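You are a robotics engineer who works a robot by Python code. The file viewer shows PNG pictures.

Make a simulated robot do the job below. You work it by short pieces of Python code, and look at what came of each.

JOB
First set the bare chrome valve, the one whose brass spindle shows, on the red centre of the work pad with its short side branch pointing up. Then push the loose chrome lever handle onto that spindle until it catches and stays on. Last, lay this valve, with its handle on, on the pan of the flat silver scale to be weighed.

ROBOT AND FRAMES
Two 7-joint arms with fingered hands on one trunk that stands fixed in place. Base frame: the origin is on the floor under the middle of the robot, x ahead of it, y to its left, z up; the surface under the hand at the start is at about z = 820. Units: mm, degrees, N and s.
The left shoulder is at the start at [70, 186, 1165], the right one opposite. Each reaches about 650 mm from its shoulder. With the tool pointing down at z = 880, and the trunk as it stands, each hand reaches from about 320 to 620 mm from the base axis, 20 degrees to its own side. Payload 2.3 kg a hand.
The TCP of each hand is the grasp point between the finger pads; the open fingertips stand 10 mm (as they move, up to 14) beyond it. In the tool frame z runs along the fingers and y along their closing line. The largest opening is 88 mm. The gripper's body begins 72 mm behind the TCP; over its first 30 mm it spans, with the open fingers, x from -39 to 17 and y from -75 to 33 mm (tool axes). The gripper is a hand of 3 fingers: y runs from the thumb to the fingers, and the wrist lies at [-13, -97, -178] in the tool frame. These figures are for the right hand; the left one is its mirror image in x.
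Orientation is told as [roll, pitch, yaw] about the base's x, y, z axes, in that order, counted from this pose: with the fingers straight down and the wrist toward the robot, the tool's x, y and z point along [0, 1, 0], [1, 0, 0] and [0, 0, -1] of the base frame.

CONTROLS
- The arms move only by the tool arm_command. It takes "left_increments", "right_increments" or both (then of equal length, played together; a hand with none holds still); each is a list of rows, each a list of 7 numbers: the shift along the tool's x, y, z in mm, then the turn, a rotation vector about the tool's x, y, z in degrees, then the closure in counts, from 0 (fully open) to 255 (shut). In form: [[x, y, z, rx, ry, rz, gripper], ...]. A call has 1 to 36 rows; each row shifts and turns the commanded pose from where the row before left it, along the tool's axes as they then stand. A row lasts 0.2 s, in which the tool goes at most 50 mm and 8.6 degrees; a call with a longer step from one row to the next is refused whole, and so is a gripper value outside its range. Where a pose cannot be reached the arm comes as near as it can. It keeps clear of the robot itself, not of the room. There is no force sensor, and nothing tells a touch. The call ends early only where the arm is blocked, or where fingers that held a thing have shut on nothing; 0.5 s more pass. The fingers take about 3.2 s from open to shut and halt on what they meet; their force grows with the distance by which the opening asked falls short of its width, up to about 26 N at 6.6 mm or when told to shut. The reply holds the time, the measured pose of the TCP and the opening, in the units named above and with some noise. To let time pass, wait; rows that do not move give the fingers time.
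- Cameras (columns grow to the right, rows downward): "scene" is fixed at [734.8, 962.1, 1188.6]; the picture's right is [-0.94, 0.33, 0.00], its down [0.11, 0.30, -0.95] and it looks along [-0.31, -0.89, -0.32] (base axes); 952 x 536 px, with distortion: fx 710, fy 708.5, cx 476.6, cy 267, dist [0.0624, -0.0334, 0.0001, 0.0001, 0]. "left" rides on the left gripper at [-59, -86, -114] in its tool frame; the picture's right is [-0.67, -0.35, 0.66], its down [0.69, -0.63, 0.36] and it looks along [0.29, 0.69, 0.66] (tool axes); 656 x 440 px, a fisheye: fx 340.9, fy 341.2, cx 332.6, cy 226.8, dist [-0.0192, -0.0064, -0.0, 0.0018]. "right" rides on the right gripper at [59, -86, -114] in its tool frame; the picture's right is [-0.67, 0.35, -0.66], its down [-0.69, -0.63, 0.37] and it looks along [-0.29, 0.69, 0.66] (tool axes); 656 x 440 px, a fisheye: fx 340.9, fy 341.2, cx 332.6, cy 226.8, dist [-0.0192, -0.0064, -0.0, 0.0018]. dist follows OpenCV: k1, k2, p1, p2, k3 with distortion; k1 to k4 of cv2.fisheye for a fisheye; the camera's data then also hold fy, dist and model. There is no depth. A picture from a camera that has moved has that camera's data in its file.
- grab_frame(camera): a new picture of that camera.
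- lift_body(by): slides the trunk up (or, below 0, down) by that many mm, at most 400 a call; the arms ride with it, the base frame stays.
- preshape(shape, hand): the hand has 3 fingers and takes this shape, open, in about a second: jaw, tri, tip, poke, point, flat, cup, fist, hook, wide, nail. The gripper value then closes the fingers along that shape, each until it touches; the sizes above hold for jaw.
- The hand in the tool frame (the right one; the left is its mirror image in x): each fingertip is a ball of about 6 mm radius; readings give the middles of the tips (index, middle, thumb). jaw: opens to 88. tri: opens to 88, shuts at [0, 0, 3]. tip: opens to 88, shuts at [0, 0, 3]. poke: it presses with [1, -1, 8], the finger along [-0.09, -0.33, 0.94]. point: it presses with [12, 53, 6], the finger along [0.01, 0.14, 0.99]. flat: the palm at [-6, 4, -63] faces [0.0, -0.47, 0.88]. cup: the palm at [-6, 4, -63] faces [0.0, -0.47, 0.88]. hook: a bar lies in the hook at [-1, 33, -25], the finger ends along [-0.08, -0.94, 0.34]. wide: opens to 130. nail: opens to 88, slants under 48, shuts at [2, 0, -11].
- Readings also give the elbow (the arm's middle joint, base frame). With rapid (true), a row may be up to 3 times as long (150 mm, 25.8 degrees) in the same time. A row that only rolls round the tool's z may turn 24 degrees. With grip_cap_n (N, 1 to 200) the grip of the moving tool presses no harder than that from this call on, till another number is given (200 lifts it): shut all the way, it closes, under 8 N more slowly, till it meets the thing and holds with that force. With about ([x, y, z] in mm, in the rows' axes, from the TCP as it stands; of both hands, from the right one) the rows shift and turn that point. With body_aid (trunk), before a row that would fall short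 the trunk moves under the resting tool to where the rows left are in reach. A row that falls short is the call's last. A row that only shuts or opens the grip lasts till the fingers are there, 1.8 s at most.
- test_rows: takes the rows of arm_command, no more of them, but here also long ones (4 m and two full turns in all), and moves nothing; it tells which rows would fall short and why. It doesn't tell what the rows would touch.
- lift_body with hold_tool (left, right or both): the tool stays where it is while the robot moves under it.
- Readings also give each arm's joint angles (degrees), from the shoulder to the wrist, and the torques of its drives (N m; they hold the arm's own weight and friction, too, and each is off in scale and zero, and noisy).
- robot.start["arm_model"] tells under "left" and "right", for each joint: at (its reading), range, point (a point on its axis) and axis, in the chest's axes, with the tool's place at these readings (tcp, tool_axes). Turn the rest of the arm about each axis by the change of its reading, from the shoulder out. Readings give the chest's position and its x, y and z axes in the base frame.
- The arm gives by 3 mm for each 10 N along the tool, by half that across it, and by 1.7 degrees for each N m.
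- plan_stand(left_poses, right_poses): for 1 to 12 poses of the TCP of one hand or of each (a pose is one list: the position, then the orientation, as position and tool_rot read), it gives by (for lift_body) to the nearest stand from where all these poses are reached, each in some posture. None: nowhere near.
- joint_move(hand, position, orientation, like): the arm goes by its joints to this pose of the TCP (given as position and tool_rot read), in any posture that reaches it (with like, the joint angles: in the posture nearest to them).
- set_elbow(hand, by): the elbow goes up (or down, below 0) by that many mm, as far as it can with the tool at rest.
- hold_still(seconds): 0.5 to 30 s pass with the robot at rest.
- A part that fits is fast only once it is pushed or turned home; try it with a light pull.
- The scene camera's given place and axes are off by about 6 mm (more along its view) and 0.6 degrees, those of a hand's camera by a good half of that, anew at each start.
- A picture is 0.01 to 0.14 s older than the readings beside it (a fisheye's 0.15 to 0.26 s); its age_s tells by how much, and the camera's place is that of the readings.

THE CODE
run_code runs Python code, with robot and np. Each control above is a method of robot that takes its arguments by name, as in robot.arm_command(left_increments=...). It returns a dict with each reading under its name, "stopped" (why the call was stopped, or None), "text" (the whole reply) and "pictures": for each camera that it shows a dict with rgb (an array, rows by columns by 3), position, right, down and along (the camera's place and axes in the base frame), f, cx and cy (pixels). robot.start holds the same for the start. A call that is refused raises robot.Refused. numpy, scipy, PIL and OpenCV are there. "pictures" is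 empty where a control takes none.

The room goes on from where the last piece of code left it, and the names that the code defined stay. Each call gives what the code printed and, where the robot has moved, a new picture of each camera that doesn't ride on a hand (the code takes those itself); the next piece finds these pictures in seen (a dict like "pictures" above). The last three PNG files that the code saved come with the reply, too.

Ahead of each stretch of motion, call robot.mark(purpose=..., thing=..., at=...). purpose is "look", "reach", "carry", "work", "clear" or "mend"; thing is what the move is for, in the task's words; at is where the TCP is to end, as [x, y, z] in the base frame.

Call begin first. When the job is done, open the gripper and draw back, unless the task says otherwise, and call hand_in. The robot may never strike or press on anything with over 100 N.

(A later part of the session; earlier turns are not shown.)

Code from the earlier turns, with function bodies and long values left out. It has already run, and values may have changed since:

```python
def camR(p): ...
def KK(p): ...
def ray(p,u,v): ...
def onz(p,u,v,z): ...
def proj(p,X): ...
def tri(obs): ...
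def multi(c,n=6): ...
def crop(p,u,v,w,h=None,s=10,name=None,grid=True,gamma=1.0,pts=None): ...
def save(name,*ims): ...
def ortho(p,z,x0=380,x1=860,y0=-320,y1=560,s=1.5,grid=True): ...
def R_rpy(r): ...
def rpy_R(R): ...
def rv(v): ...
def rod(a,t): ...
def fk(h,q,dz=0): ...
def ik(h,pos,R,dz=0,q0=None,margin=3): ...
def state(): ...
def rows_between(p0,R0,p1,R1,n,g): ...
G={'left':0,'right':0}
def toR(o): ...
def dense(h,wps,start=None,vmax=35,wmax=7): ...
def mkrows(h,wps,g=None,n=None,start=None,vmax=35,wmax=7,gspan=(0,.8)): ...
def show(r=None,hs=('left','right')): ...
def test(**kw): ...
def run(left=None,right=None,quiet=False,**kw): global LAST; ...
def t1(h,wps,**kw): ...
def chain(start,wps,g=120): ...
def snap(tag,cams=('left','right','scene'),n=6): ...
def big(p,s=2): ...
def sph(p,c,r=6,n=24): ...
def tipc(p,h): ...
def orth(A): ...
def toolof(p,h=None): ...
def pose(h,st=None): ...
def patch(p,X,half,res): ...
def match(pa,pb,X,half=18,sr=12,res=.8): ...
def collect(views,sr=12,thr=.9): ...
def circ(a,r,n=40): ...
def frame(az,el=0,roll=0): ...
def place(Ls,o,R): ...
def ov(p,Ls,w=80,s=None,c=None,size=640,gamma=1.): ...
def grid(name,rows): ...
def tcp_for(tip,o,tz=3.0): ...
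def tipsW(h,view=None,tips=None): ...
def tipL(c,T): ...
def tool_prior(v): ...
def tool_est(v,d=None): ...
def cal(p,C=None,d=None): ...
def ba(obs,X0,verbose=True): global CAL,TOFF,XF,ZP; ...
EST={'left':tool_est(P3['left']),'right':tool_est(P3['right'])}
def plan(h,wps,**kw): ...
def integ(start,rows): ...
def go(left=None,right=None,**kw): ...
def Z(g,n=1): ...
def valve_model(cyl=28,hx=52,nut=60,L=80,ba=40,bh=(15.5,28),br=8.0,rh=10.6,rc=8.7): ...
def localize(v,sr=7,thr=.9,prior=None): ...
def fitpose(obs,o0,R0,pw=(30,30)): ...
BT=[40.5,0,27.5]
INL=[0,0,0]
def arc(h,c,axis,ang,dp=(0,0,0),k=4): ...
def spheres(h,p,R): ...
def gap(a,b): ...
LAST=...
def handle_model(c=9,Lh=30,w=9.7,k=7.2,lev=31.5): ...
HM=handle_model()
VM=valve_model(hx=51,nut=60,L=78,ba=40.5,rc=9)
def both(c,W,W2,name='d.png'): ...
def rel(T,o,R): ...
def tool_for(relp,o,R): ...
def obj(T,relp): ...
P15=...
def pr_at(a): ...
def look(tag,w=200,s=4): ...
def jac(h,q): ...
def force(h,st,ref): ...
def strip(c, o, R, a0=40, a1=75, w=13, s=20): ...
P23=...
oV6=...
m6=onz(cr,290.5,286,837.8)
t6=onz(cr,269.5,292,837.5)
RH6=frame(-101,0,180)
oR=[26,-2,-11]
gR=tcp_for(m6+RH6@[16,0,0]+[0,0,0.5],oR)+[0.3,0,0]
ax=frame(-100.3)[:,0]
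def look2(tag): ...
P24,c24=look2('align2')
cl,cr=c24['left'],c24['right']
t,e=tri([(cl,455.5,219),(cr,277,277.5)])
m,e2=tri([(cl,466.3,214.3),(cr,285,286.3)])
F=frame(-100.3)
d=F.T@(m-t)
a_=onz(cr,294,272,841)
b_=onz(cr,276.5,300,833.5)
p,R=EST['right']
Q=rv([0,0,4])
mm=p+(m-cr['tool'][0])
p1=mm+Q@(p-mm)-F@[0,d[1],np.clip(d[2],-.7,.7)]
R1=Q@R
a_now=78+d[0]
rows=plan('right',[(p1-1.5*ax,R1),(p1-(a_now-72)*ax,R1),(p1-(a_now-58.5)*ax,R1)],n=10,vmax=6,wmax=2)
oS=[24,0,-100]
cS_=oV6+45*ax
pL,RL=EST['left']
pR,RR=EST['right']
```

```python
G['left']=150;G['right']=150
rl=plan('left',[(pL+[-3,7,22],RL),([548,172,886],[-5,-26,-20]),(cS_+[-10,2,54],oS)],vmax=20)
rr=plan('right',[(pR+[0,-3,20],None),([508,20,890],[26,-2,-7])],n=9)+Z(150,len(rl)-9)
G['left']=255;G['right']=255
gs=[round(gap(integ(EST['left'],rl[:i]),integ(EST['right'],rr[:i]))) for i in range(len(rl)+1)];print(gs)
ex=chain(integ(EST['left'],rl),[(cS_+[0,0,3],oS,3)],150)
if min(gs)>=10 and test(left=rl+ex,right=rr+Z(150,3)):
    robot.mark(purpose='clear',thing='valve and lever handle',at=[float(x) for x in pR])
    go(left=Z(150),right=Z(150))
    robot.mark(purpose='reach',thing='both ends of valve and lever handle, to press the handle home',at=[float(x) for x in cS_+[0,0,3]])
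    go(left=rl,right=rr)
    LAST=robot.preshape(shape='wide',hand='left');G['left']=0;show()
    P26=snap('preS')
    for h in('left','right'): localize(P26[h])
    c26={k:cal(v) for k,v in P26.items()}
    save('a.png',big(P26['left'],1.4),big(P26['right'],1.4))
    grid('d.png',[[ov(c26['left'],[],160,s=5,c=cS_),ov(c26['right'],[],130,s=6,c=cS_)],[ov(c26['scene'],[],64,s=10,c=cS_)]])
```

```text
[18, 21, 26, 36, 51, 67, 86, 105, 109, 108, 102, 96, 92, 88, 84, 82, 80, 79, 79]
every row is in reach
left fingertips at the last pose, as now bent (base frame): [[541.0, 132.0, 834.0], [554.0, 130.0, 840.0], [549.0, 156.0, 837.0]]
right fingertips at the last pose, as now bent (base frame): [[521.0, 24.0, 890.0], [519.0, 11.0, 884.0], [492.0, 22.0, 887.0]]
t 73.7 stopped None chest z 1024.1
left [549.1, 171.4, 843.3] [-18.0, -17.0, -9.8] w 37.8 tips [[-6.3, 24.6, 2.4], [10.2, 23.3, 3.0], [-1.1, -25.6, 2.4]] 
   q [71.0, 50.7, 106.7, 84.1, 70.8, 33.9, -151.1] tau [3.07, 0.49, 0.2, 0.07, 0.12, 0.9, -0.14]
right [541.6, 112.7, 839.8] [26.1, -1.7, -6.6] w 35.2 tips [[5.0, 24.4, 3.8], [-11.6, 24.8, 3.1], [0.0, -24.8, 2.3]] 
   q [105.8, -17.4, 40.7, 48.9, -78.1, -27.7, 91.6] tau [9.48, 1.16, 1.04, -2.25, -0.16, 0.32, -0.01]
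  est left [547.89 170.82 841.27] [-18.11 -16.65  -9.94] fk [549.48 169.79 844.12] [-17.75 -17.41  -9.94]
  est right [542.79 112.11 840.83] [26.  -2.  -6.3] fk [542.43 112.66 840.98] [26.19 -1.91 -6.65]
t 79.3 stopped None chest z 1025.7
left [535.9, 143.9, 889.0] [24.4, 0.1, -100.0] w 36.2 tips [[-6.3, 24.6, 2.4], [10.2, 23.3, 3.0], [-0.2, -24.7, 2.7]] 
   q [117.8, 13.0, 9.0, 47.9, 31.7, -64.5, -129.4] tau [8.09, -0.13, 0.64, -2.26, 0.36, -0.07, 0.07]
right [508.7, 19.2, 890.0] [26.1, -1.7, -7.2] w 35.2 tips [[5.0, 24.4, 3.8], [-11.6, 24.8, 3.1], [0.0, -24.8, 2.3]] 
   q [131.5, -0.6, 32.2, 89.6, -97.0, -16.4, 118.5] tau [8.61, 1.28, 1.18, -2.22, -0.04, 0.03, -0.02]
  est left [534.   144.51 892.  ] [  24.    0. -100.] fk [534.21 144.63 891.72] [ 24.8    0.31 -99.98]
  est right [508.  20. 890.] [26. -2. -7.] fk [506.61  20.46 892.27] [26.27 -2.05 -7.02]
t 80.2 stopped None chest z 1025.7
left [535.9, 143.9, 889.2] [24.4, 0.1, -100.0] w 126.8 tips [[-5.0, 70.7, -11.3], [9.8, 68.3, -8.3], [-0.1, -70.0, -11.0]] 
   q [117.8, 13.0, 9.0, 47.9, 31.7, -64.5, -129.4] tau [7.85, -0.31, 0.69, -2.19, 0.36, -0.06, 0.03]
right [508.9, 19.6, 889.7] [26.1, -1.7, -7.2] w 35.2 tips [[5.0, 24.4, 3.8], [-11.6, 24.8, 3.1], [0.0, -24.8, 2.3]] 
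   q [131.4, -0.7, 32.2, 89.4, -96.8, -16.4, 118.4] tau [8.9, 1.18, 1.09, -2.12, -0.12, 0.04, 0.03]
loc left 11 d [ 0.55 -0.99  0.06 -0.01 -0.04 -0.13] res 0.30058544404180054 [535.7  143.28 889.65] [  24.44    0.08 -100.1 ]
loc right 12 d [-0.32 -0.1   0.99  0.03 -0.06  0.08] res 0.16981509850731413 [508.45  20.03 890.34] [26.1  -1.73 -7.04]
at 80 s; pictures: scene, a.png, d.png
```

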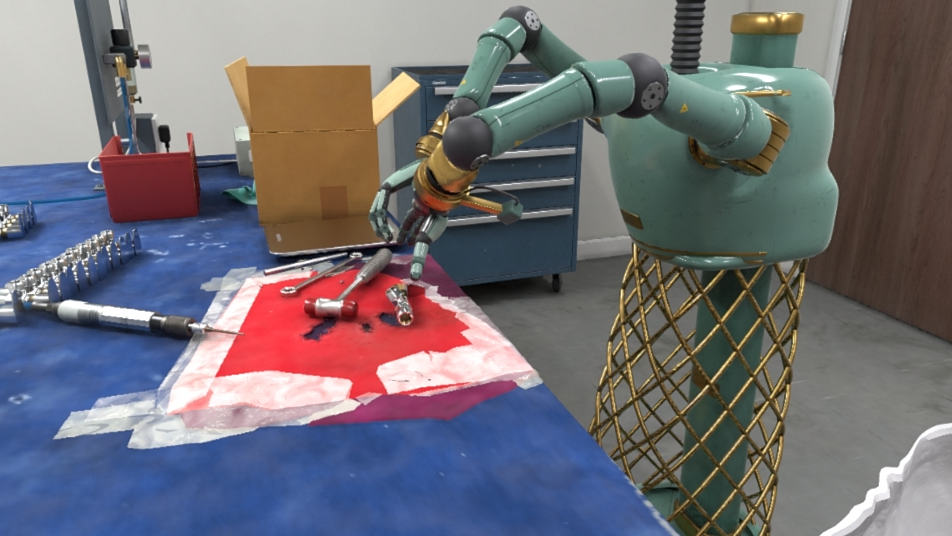

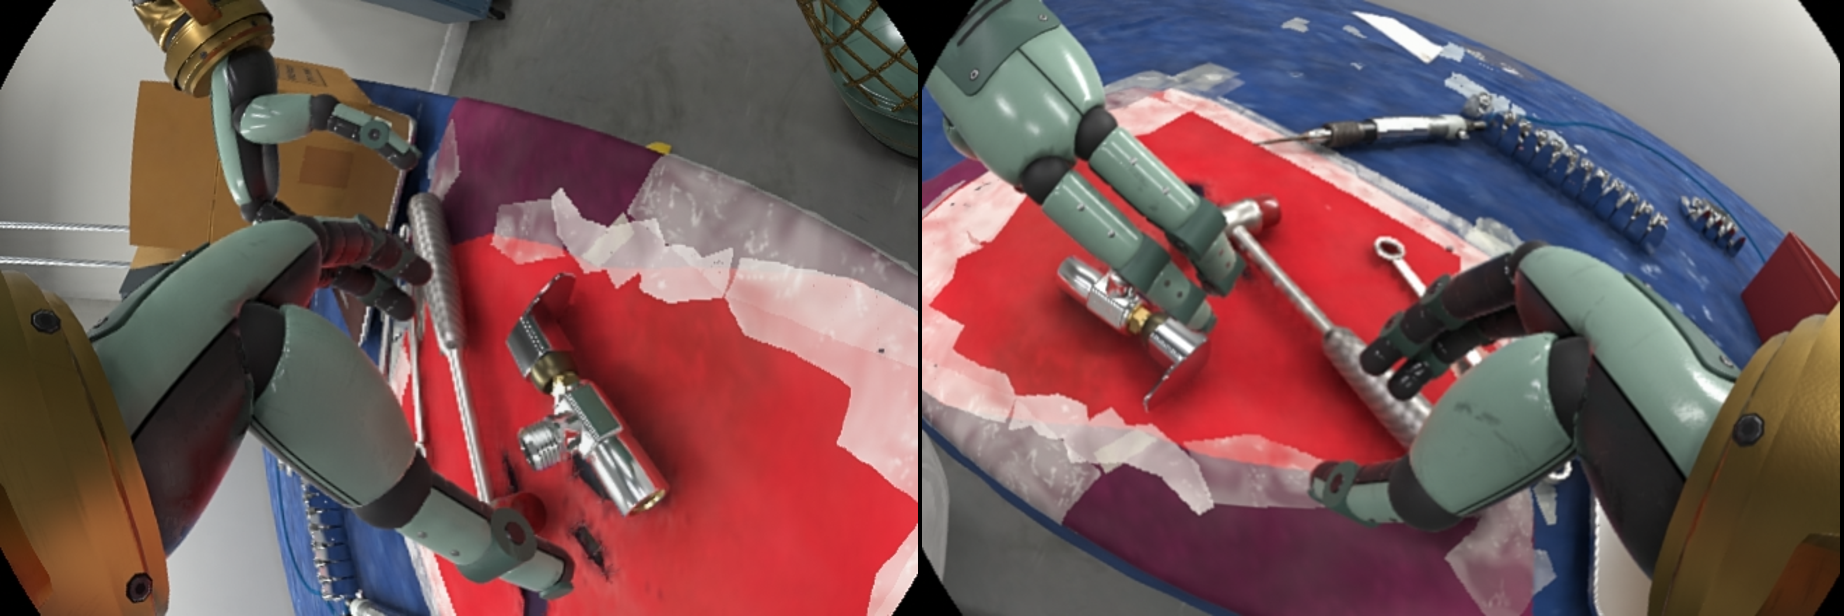

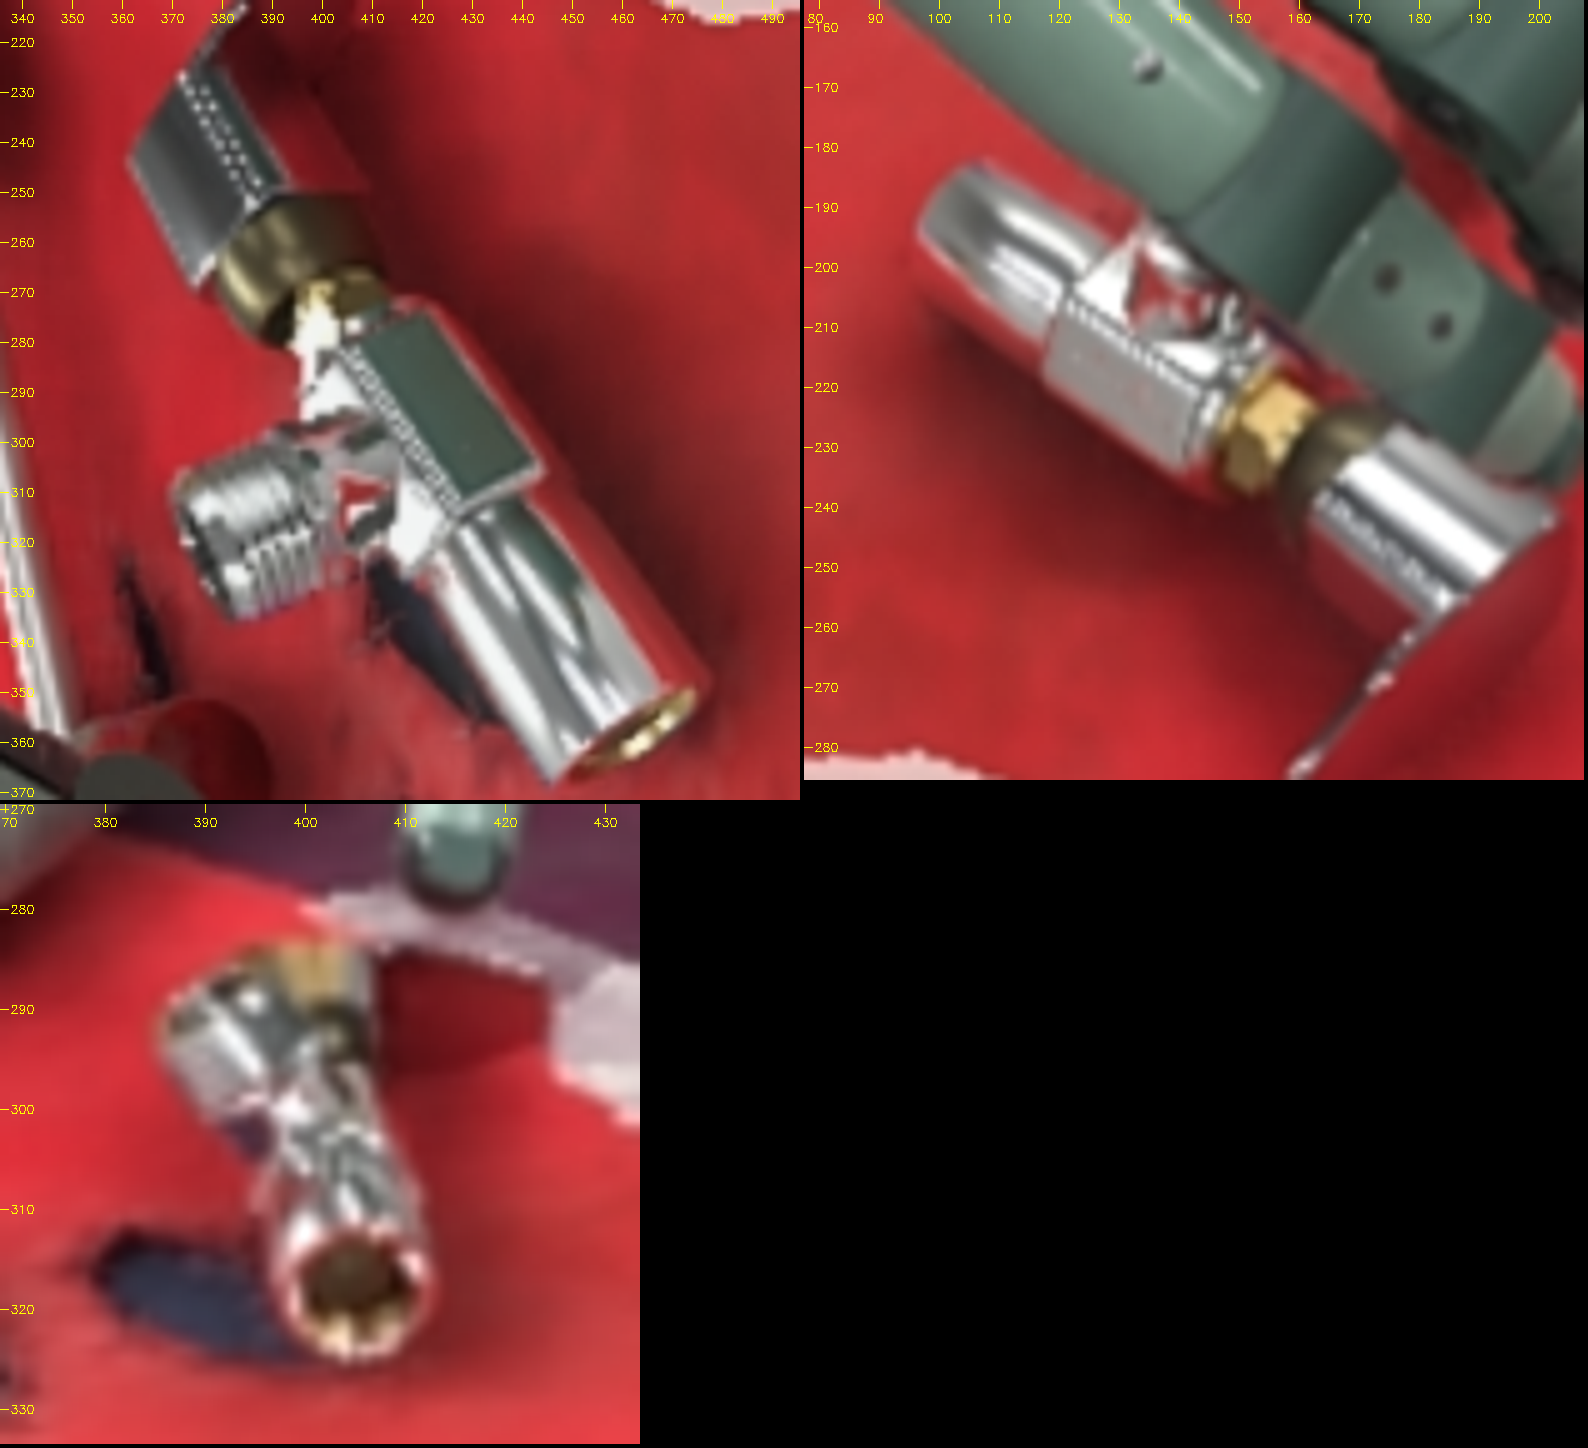

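```python
cl,cr,cs=c26['left'],c26['right'],c26['scene']
oV7,RV7=fitpose([(cl,INL,(461.7,358.5),.5),(cs,INL,(405,318.3),.7),(cl,BT,(377,321),1.5),(cl,[28,-9.18,-5.3],(444,305),1),(cr,[28,-9.18,-5.3],(117.5,218),1),(cr,[59,0,0],(158,229),1.5),(cl,[59,0,0],(402.5,274),1.5)],oV6,frame(-100,0,-30))
m7,e=tri([(cl,401.5,272),(cr,164,232.5)]);print(m7,e,RV7.T@(m7-oV7))
print(tri([(cl,361,243),(cr,202.5,241.5)]),tri([(cl,372,226.5),(cr,187,255.5)]))
W=place(VM,oV7,RV7);W2=place(HM,m7,frame(-100,0,180));both(c26,W,W2)
```

```text
o [551.82 186.62 835.86] az -100.1 el 3.1 roll -30.7 res [ 0.68  1.16 -0.21  0.05 -1.6   0.47 -0.73 -1.83  0.45  0.78 -0.1   0.99  0.11  0.07]
[543.07 124.91 836.81] [0.42866340044066753, 0.4286634004408782] [62.24  3.15 -0.89]
(array([542.37,  94.28, 847.6 ]), [0.07423979817598043, 0.07423979817579747]) (array([528.61,  97.99, 846.98]), [0.04769927806575404, 0.04769927806548702])
at 80 s; pictures: d.png
```

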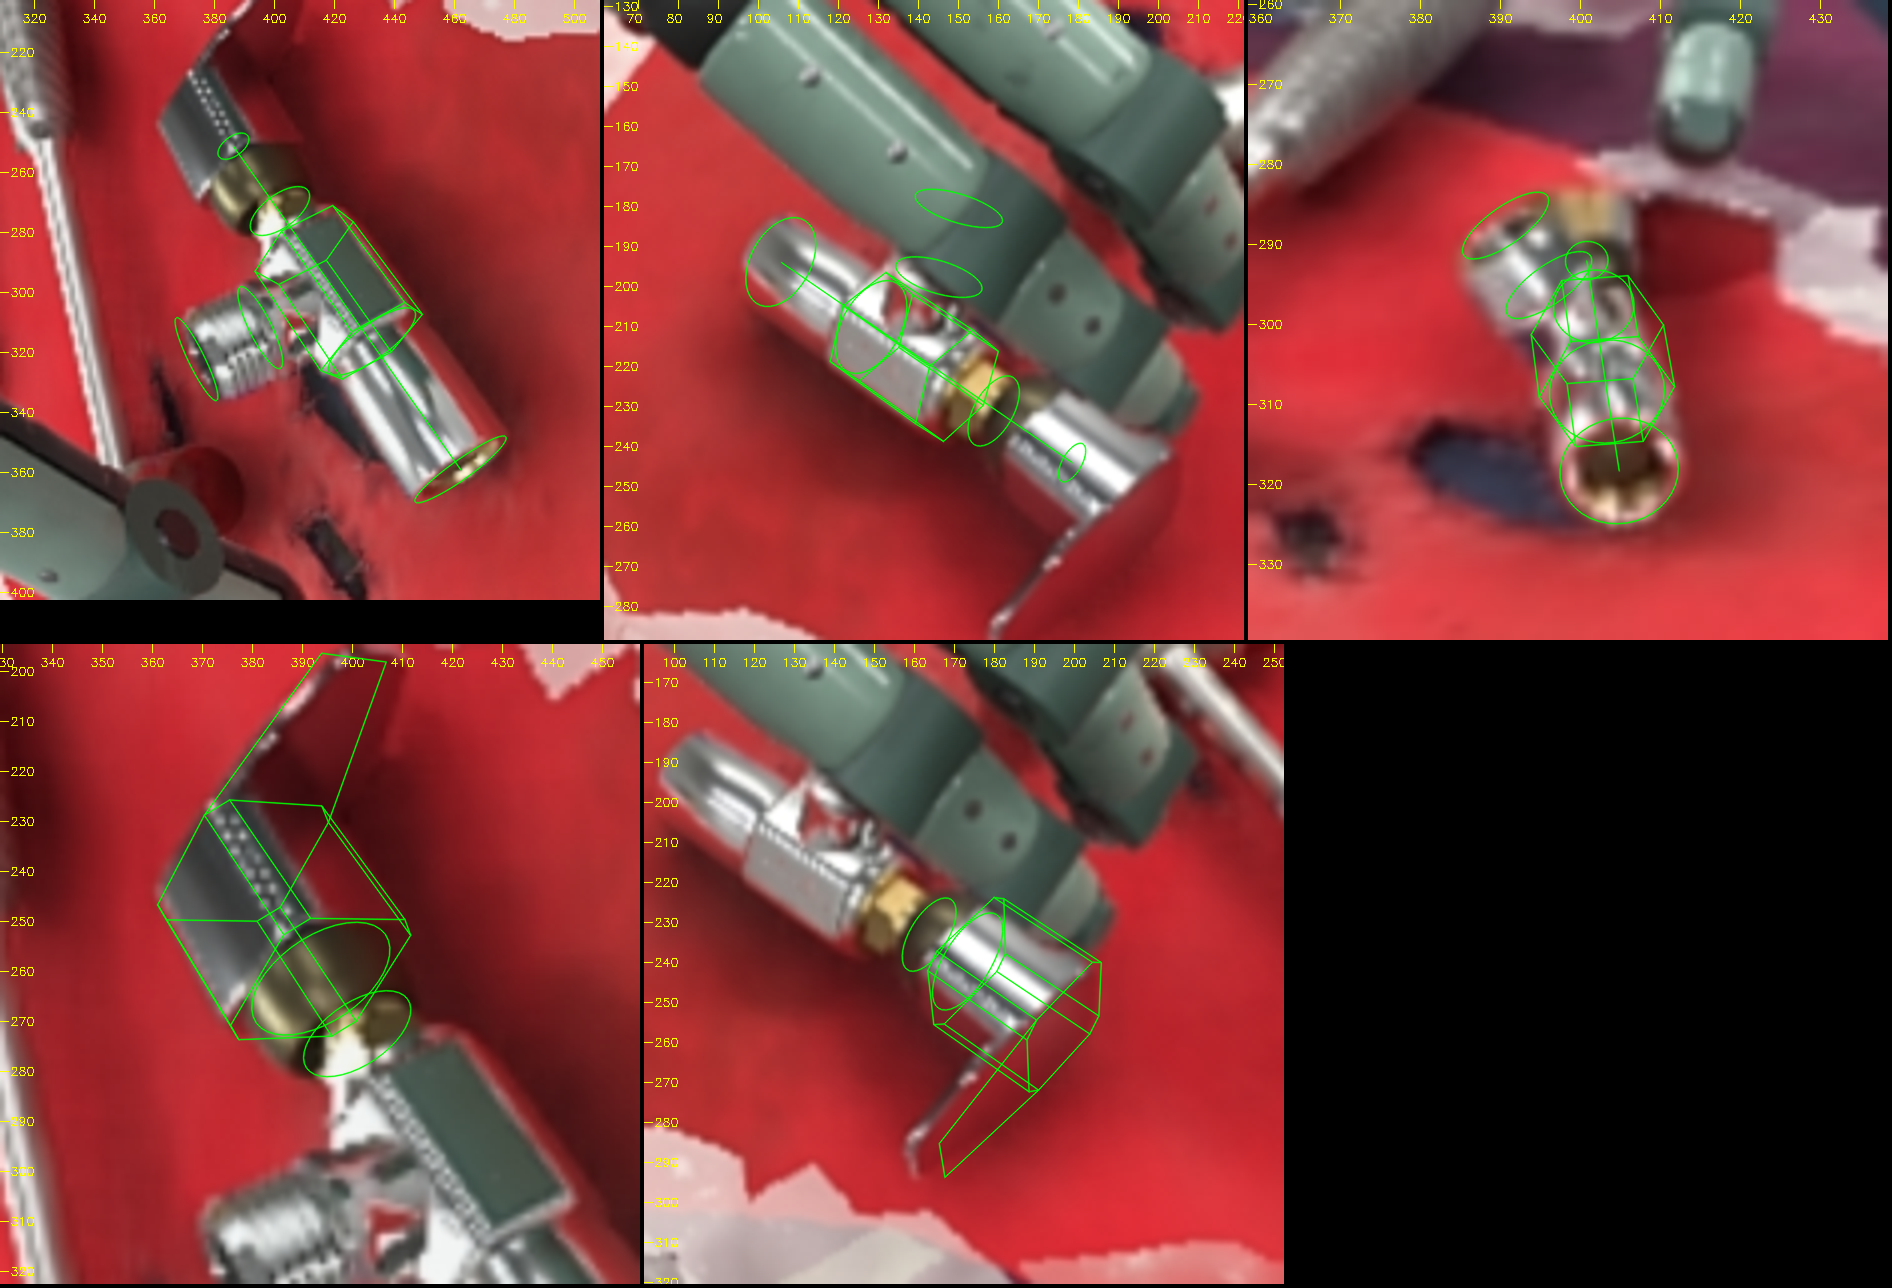

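```python
EST['left']=tool_est(P26['left']);EST['right']=tool_est(P26['right'])
inl=np.array([551.8,186.6,836.6]);back=np.array([535.7,96,837.4]);u=(back-inl);u[2]=0;u/=np.linalg.norm(u)
oS=[24,0,-101.2];RS=R_rpy(oS)
th=inl-6*u;gS=th-RS@[0,-52,1.0]+[0,0,.2];print(gS)
rows=plan('left',[(gS+[-4,0,20],oS),(gS,oS)],g=44,n=8,gspan=(0,.7))
if test(left=rows):
    robot.mark(purpose='reach',thing='both ends of valve and lever handle, to press the handle home',at=[float(x) for x in gS])
    go(left=rows)
    P27=snap('atS')
    for h in('left','right'): localize(P27[h])
    c27={k:cal(v) for k,v in P27.items()}
    TL=c27['left']['tool'][0]+np.array(LAST['left_fingertips'])@c27['left']['tool'][1].T
    print((TL-inl)@frame(-100.1))
    W=[np.array([inl-15*u,back+15*u])]
    grid('d.png',[[ov(c27['left'],tipL(c27['left'],TL),260,s=3,c=cS_),ov(c27['right'],tipL(c27['right'],TL),190,s=4,c=cS_)],[ov(c27['scene'],tipL(c27['scene'],TL),80,s=8,c=cS_)]])
```

```text
[542.35 141.58 837.71]
every row is in reach
left fingertips at the last pose, as now bent (base frame): [[520.0, 75.0, 846.0], [535.0, 73.0, 850.0], [551.0, 212.0, 848.0]]
t 83.0 stopped None chest z 1025.7
left [542.3, 142.2, 837.3] [23.7, 0.1, -101.1] w 108.5 tips [[-4.7, 59.0, -4.2], [9.1, 59.6, -3.6], [0.9, -59.8, -3.8]] 
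   q [106.1, 12.3, 11.1, 38.5, 31.8, -64.7, -132.0] tau [8.65, 0.13, 0.72, -1.88, 0.34, -0.01, 0.01]
  est left [542.35 141.58 837.71] [  24.     0.  -101.2] fk [541.35 143.11 839.46] [  24.15    0.24 -101.11]
loc left 9 d [ 1.5   1.64  1.16  0.04 -0.   -0.06] res 0.3077260652137639 [543.13 144.18 838.01] [  23.71    0.1  -101.12]
loc right 15 d [-0.34 -0.17  0.87  0.03 -0.1   0.04] res 0.2135443194938489 [508.52  19.96 890.21] [26.11 -1.77 -7.08]
[[102.17  -8.14   3.26]
 [103.01   4.72   8.26]
 [-16.51  -0.73   5.36]]
at 83 s; pictures: scene, d.png
```

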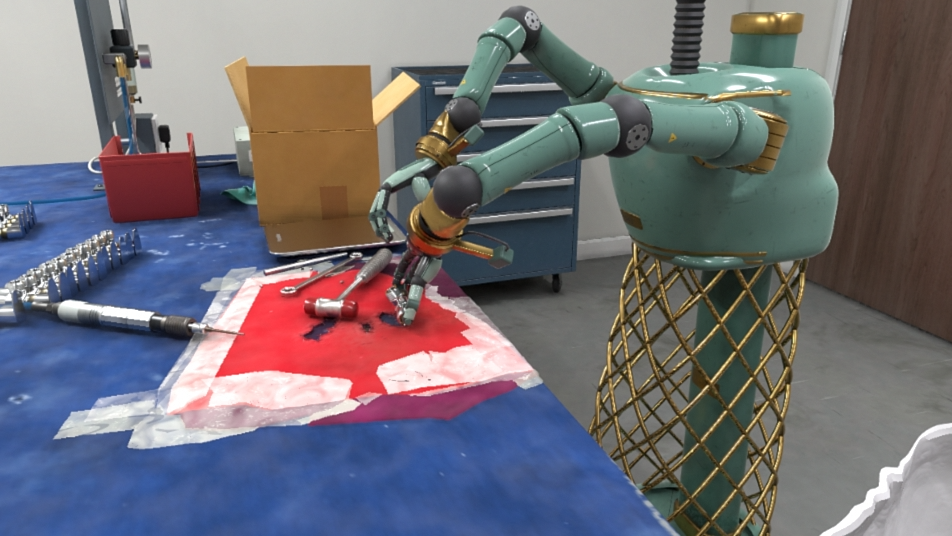

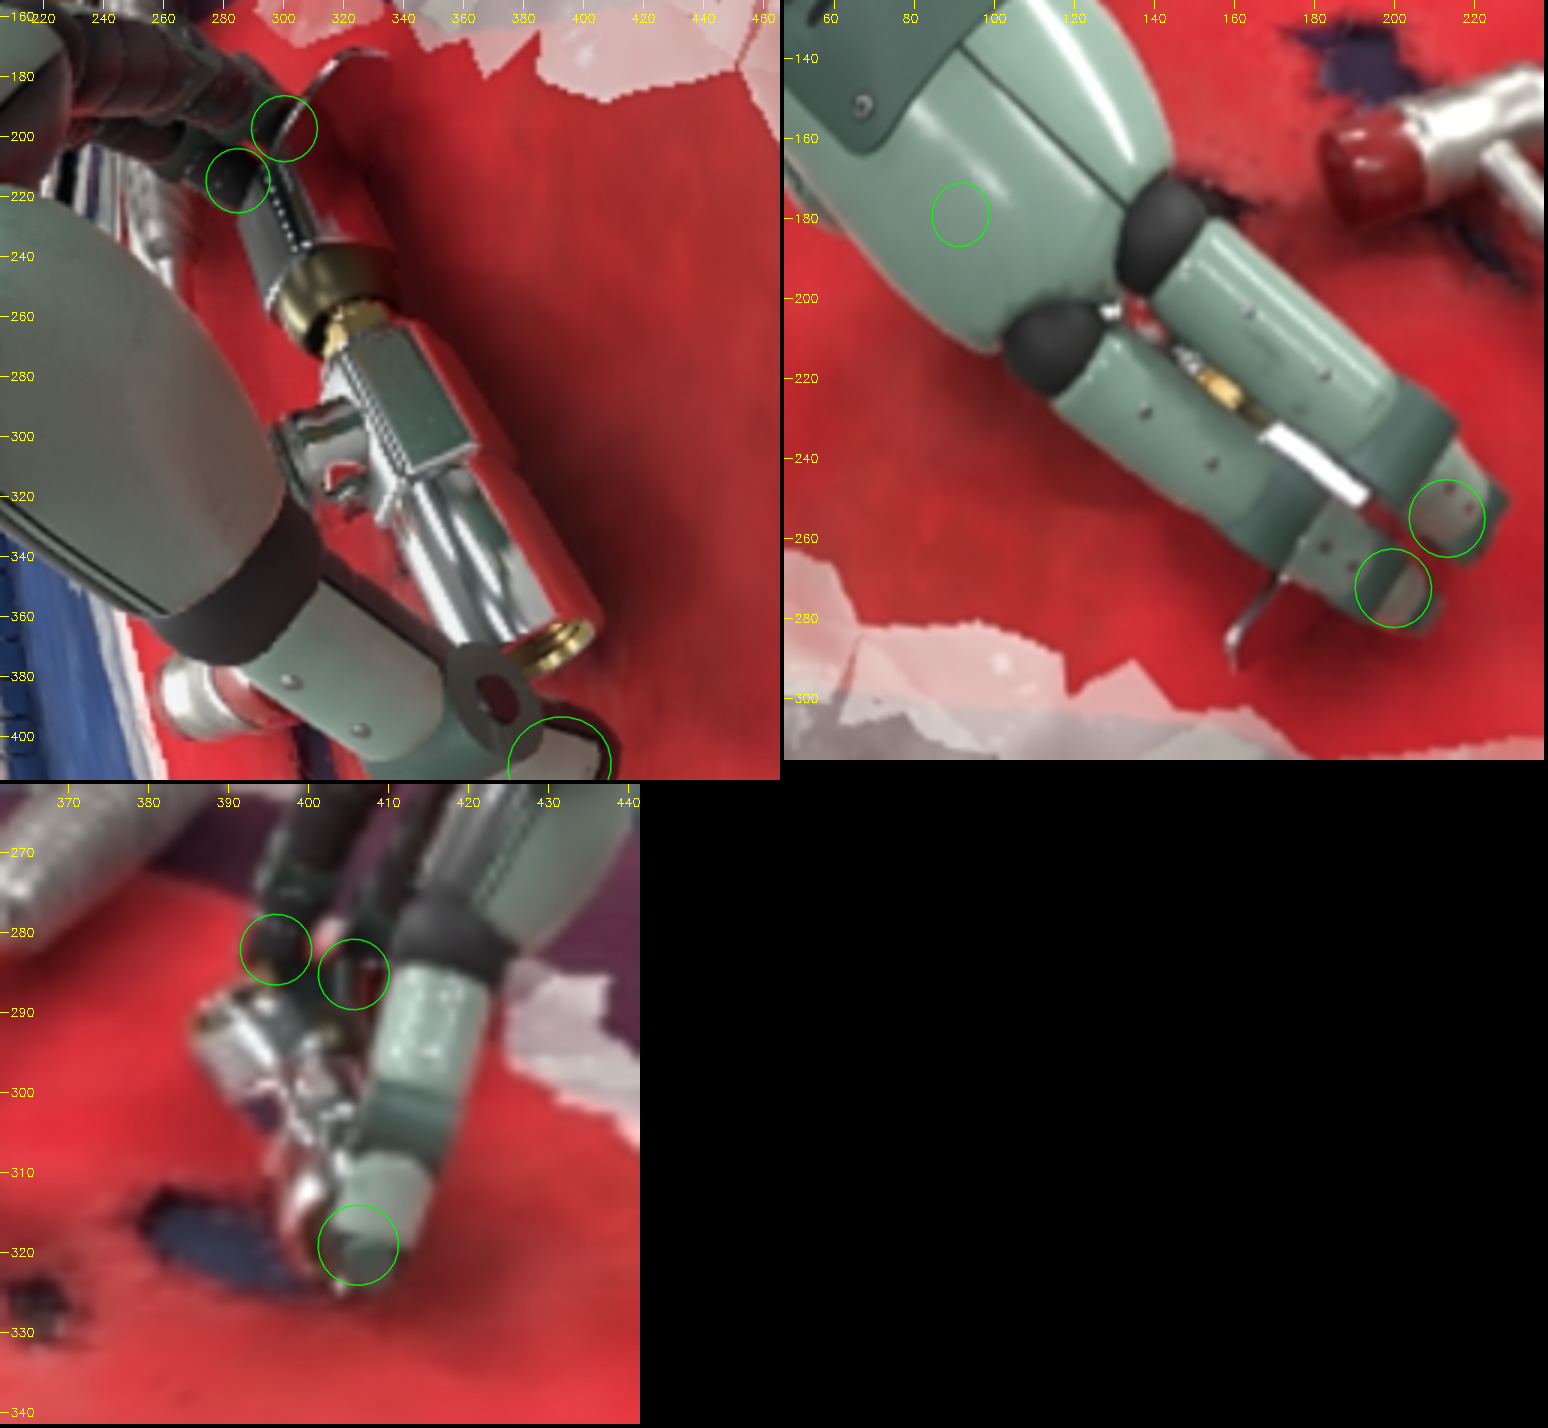

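```python
EST['left']=((tool_est(P27['left'])[0]+EST['left'][0])/2,EST['left'][1])
robot.mark(purpose='work',thing='press the lever handle home on the spindle',at=[float(x) for x in gS])
go(left=plan('left',[(EST['left'][0]+2*u+[0,0,-1],None)],n=1,g=52)+Z(255)+Z(255,2),grip_cap_n=200)
print('left',force('left',LAST,P27['left']['st']))
def look3(tag):
    P=snap(tag)
    for h in('left','right'): localize(P[h])
    c={k:cal(v) for k,v in P.items()}
    TL=c['left']['tool'][0]+np.array(LAST['left_fingertips'])@c['left']['tool'][1].T
    print((TL-inl)@frame(-100.1))
    grid('d.png',[[ov(c['left'],[],260,s=4,c=cS_),ov(c['right'],[],190,s=4,c=cS_)]]);save('b.png',ov(c['scene'],[],80,s=8,c=cS_));return P,c
P28,c28=look3('sq1')
```

```text
t 88.7 stopped None chest z 1025.6
left [540.1, 140.2, 839.6] [23.8, -0.2, -101.3] w 80.2 tips [[-4.0, 48.4, 2.8], [9.9, 45.0, 3.8], [0.6, -51.1, 0.8]] 
   q [105.9, 12.2, 11.2, 38.1, 31.9, -65.2, -131.7] tau [5.52, -0.72, -0.02, -1.1, -0.15, 0.4, 0.0]
  est left [542.39 140.91 836.86] [  24.     0.  -101.2] fk [540.64 141.58 839.7 ] [  23.9    -0.13 -101.22]
left [ 2.38 -0.9  -7.09]
loc left 9 d [ 0.46 -0.57  0.21 -0.16  0.   -0.16] res 0.6452932665046518 [540.26 140.04 839.43] [  23.84   -0.41 -101.37]
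loc right 16 d [-0.35  0.61  0.7  -0.04 -0.1   0.05] res 0.2357448527386197 [507.4   19.75 890.  ] [26.18 -1.79 -7.11]
[[96.23 -6.8  -1.  ]
 [93.09  6.39  3.68]
 [-3.2  -1.19  1.97]]
at 90 s; pictures: scene, d.png, b.png
```

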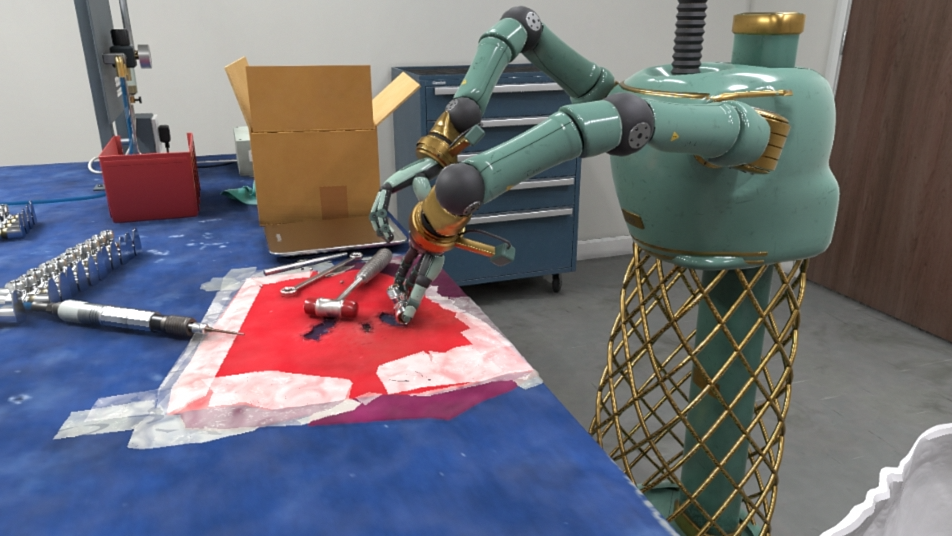

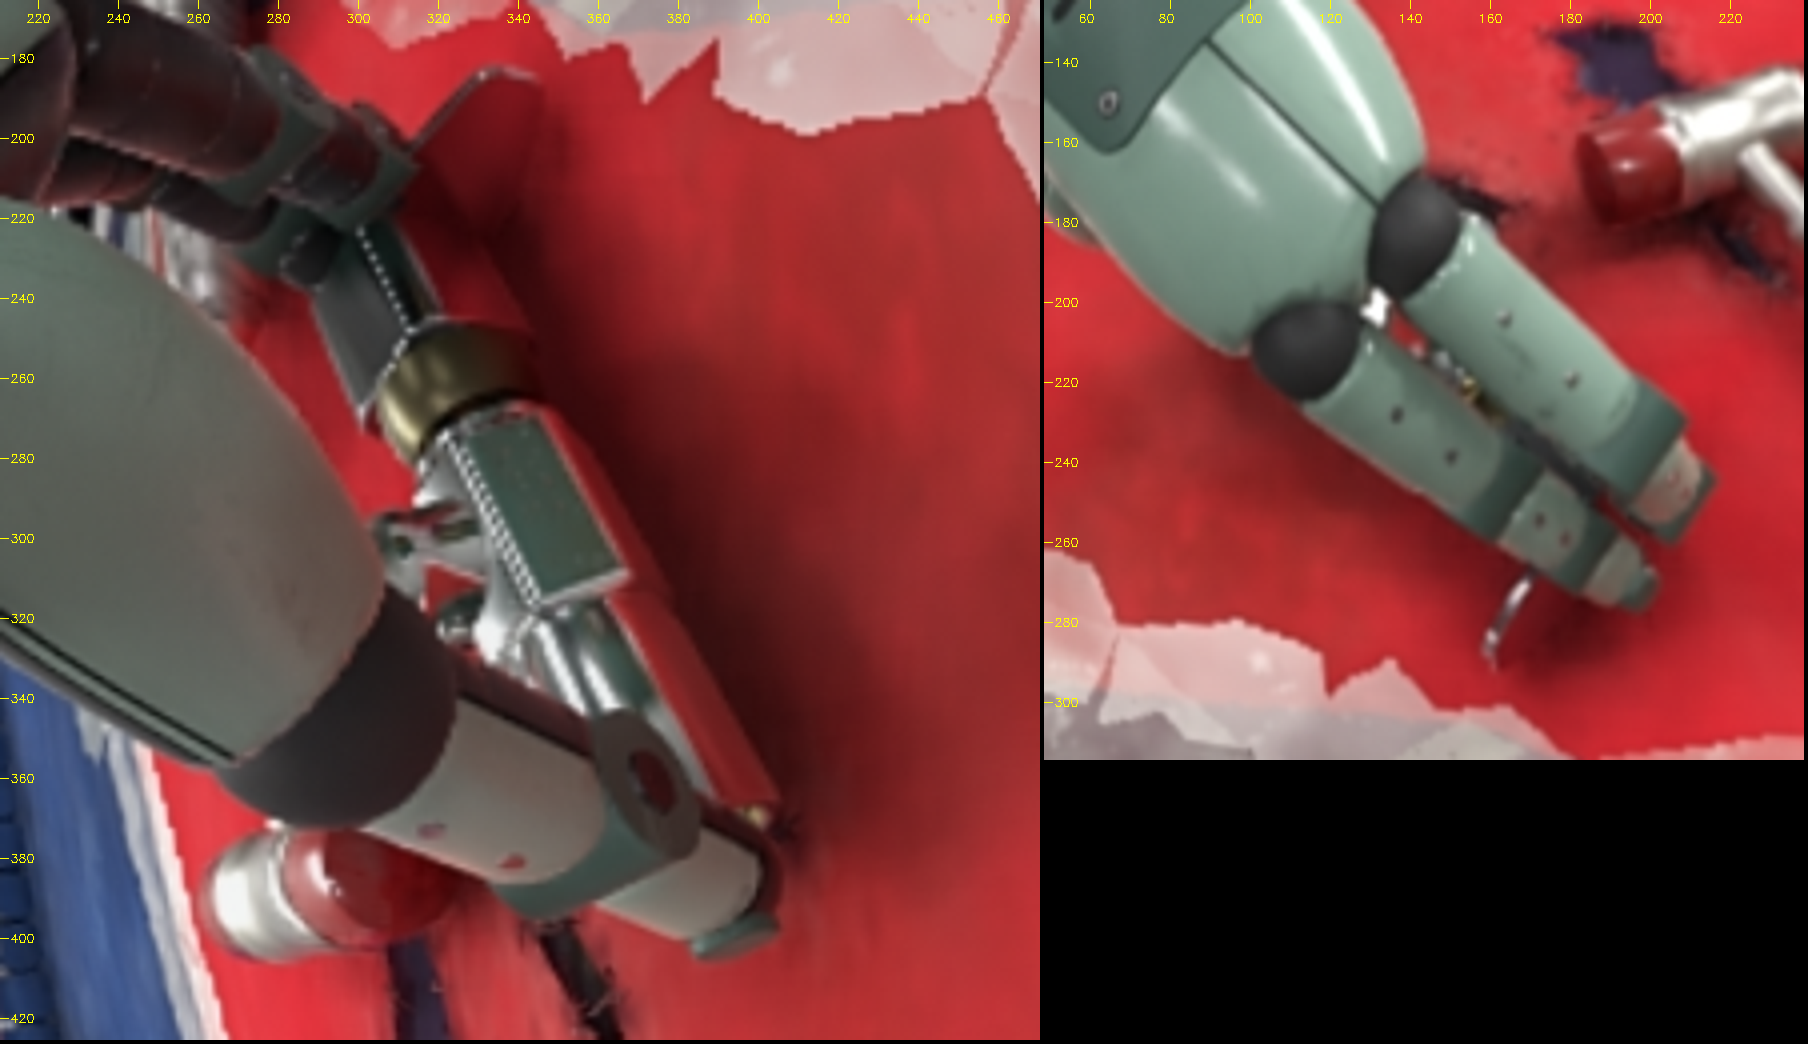

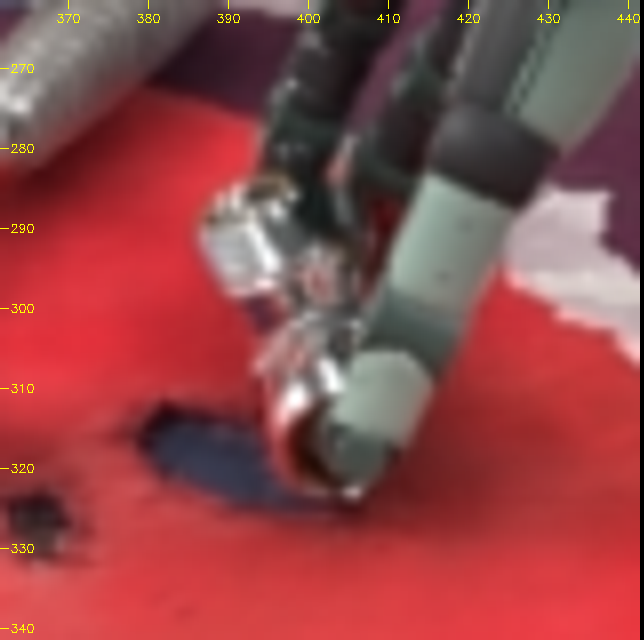

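```python
robot.mark(purpose='clear',thing='valve with its handle',at=[float(x) for x in EST['left'][0]])
go(left=Z(44))
P29,c29=look3('sq1open')
grid('a.png',[[crop(c['left'],335,265,90,s=7) for c in(c27,c28,c29)]])
```

```text
t 91.5 stopped None chest z 1025.0
left [541.7, 141.4, 837.7] [23.8, 0.1, -101.1] w 109.2 tips [[-5.5, 60.0, -4.2], [10.2, 59.0, -2.1], [-0.7, -60.6, -3.9]] 
   q [106.4, 12.3, 11.1, 39.2, 31.9, -64.2, -132.1] tau [7.75, -0.4, 0.72, -2.17, 0.35, -0.08, 0.05]
  est left [542.39 140.91 836.86] [  24.     0.  -101.2] fk [541.15 142.43 838.64] [  24.19    0.22 -100.98]
loc left 8 d [ 0.76 -0.59 -0.54 -0.04  0.   -0.15] res 0.5647957950653293 [542.08 140.91 837.34] [  23.77    0.06 -101.21]
loc right 16 d [-0.12 -0.44  0.46 -0.02 -0.14  0.09] res 0.2020566320044139 [508.51  19.53 890.59] [26.15 -1.84 -7.09]
[[106.55  -9.44   2.3 ]
 [105.85   5.79   6.71]
 [-13.94  -2.59   4.09]]
at 92 s; pictures: scene, d.png, b.png, a.png
```

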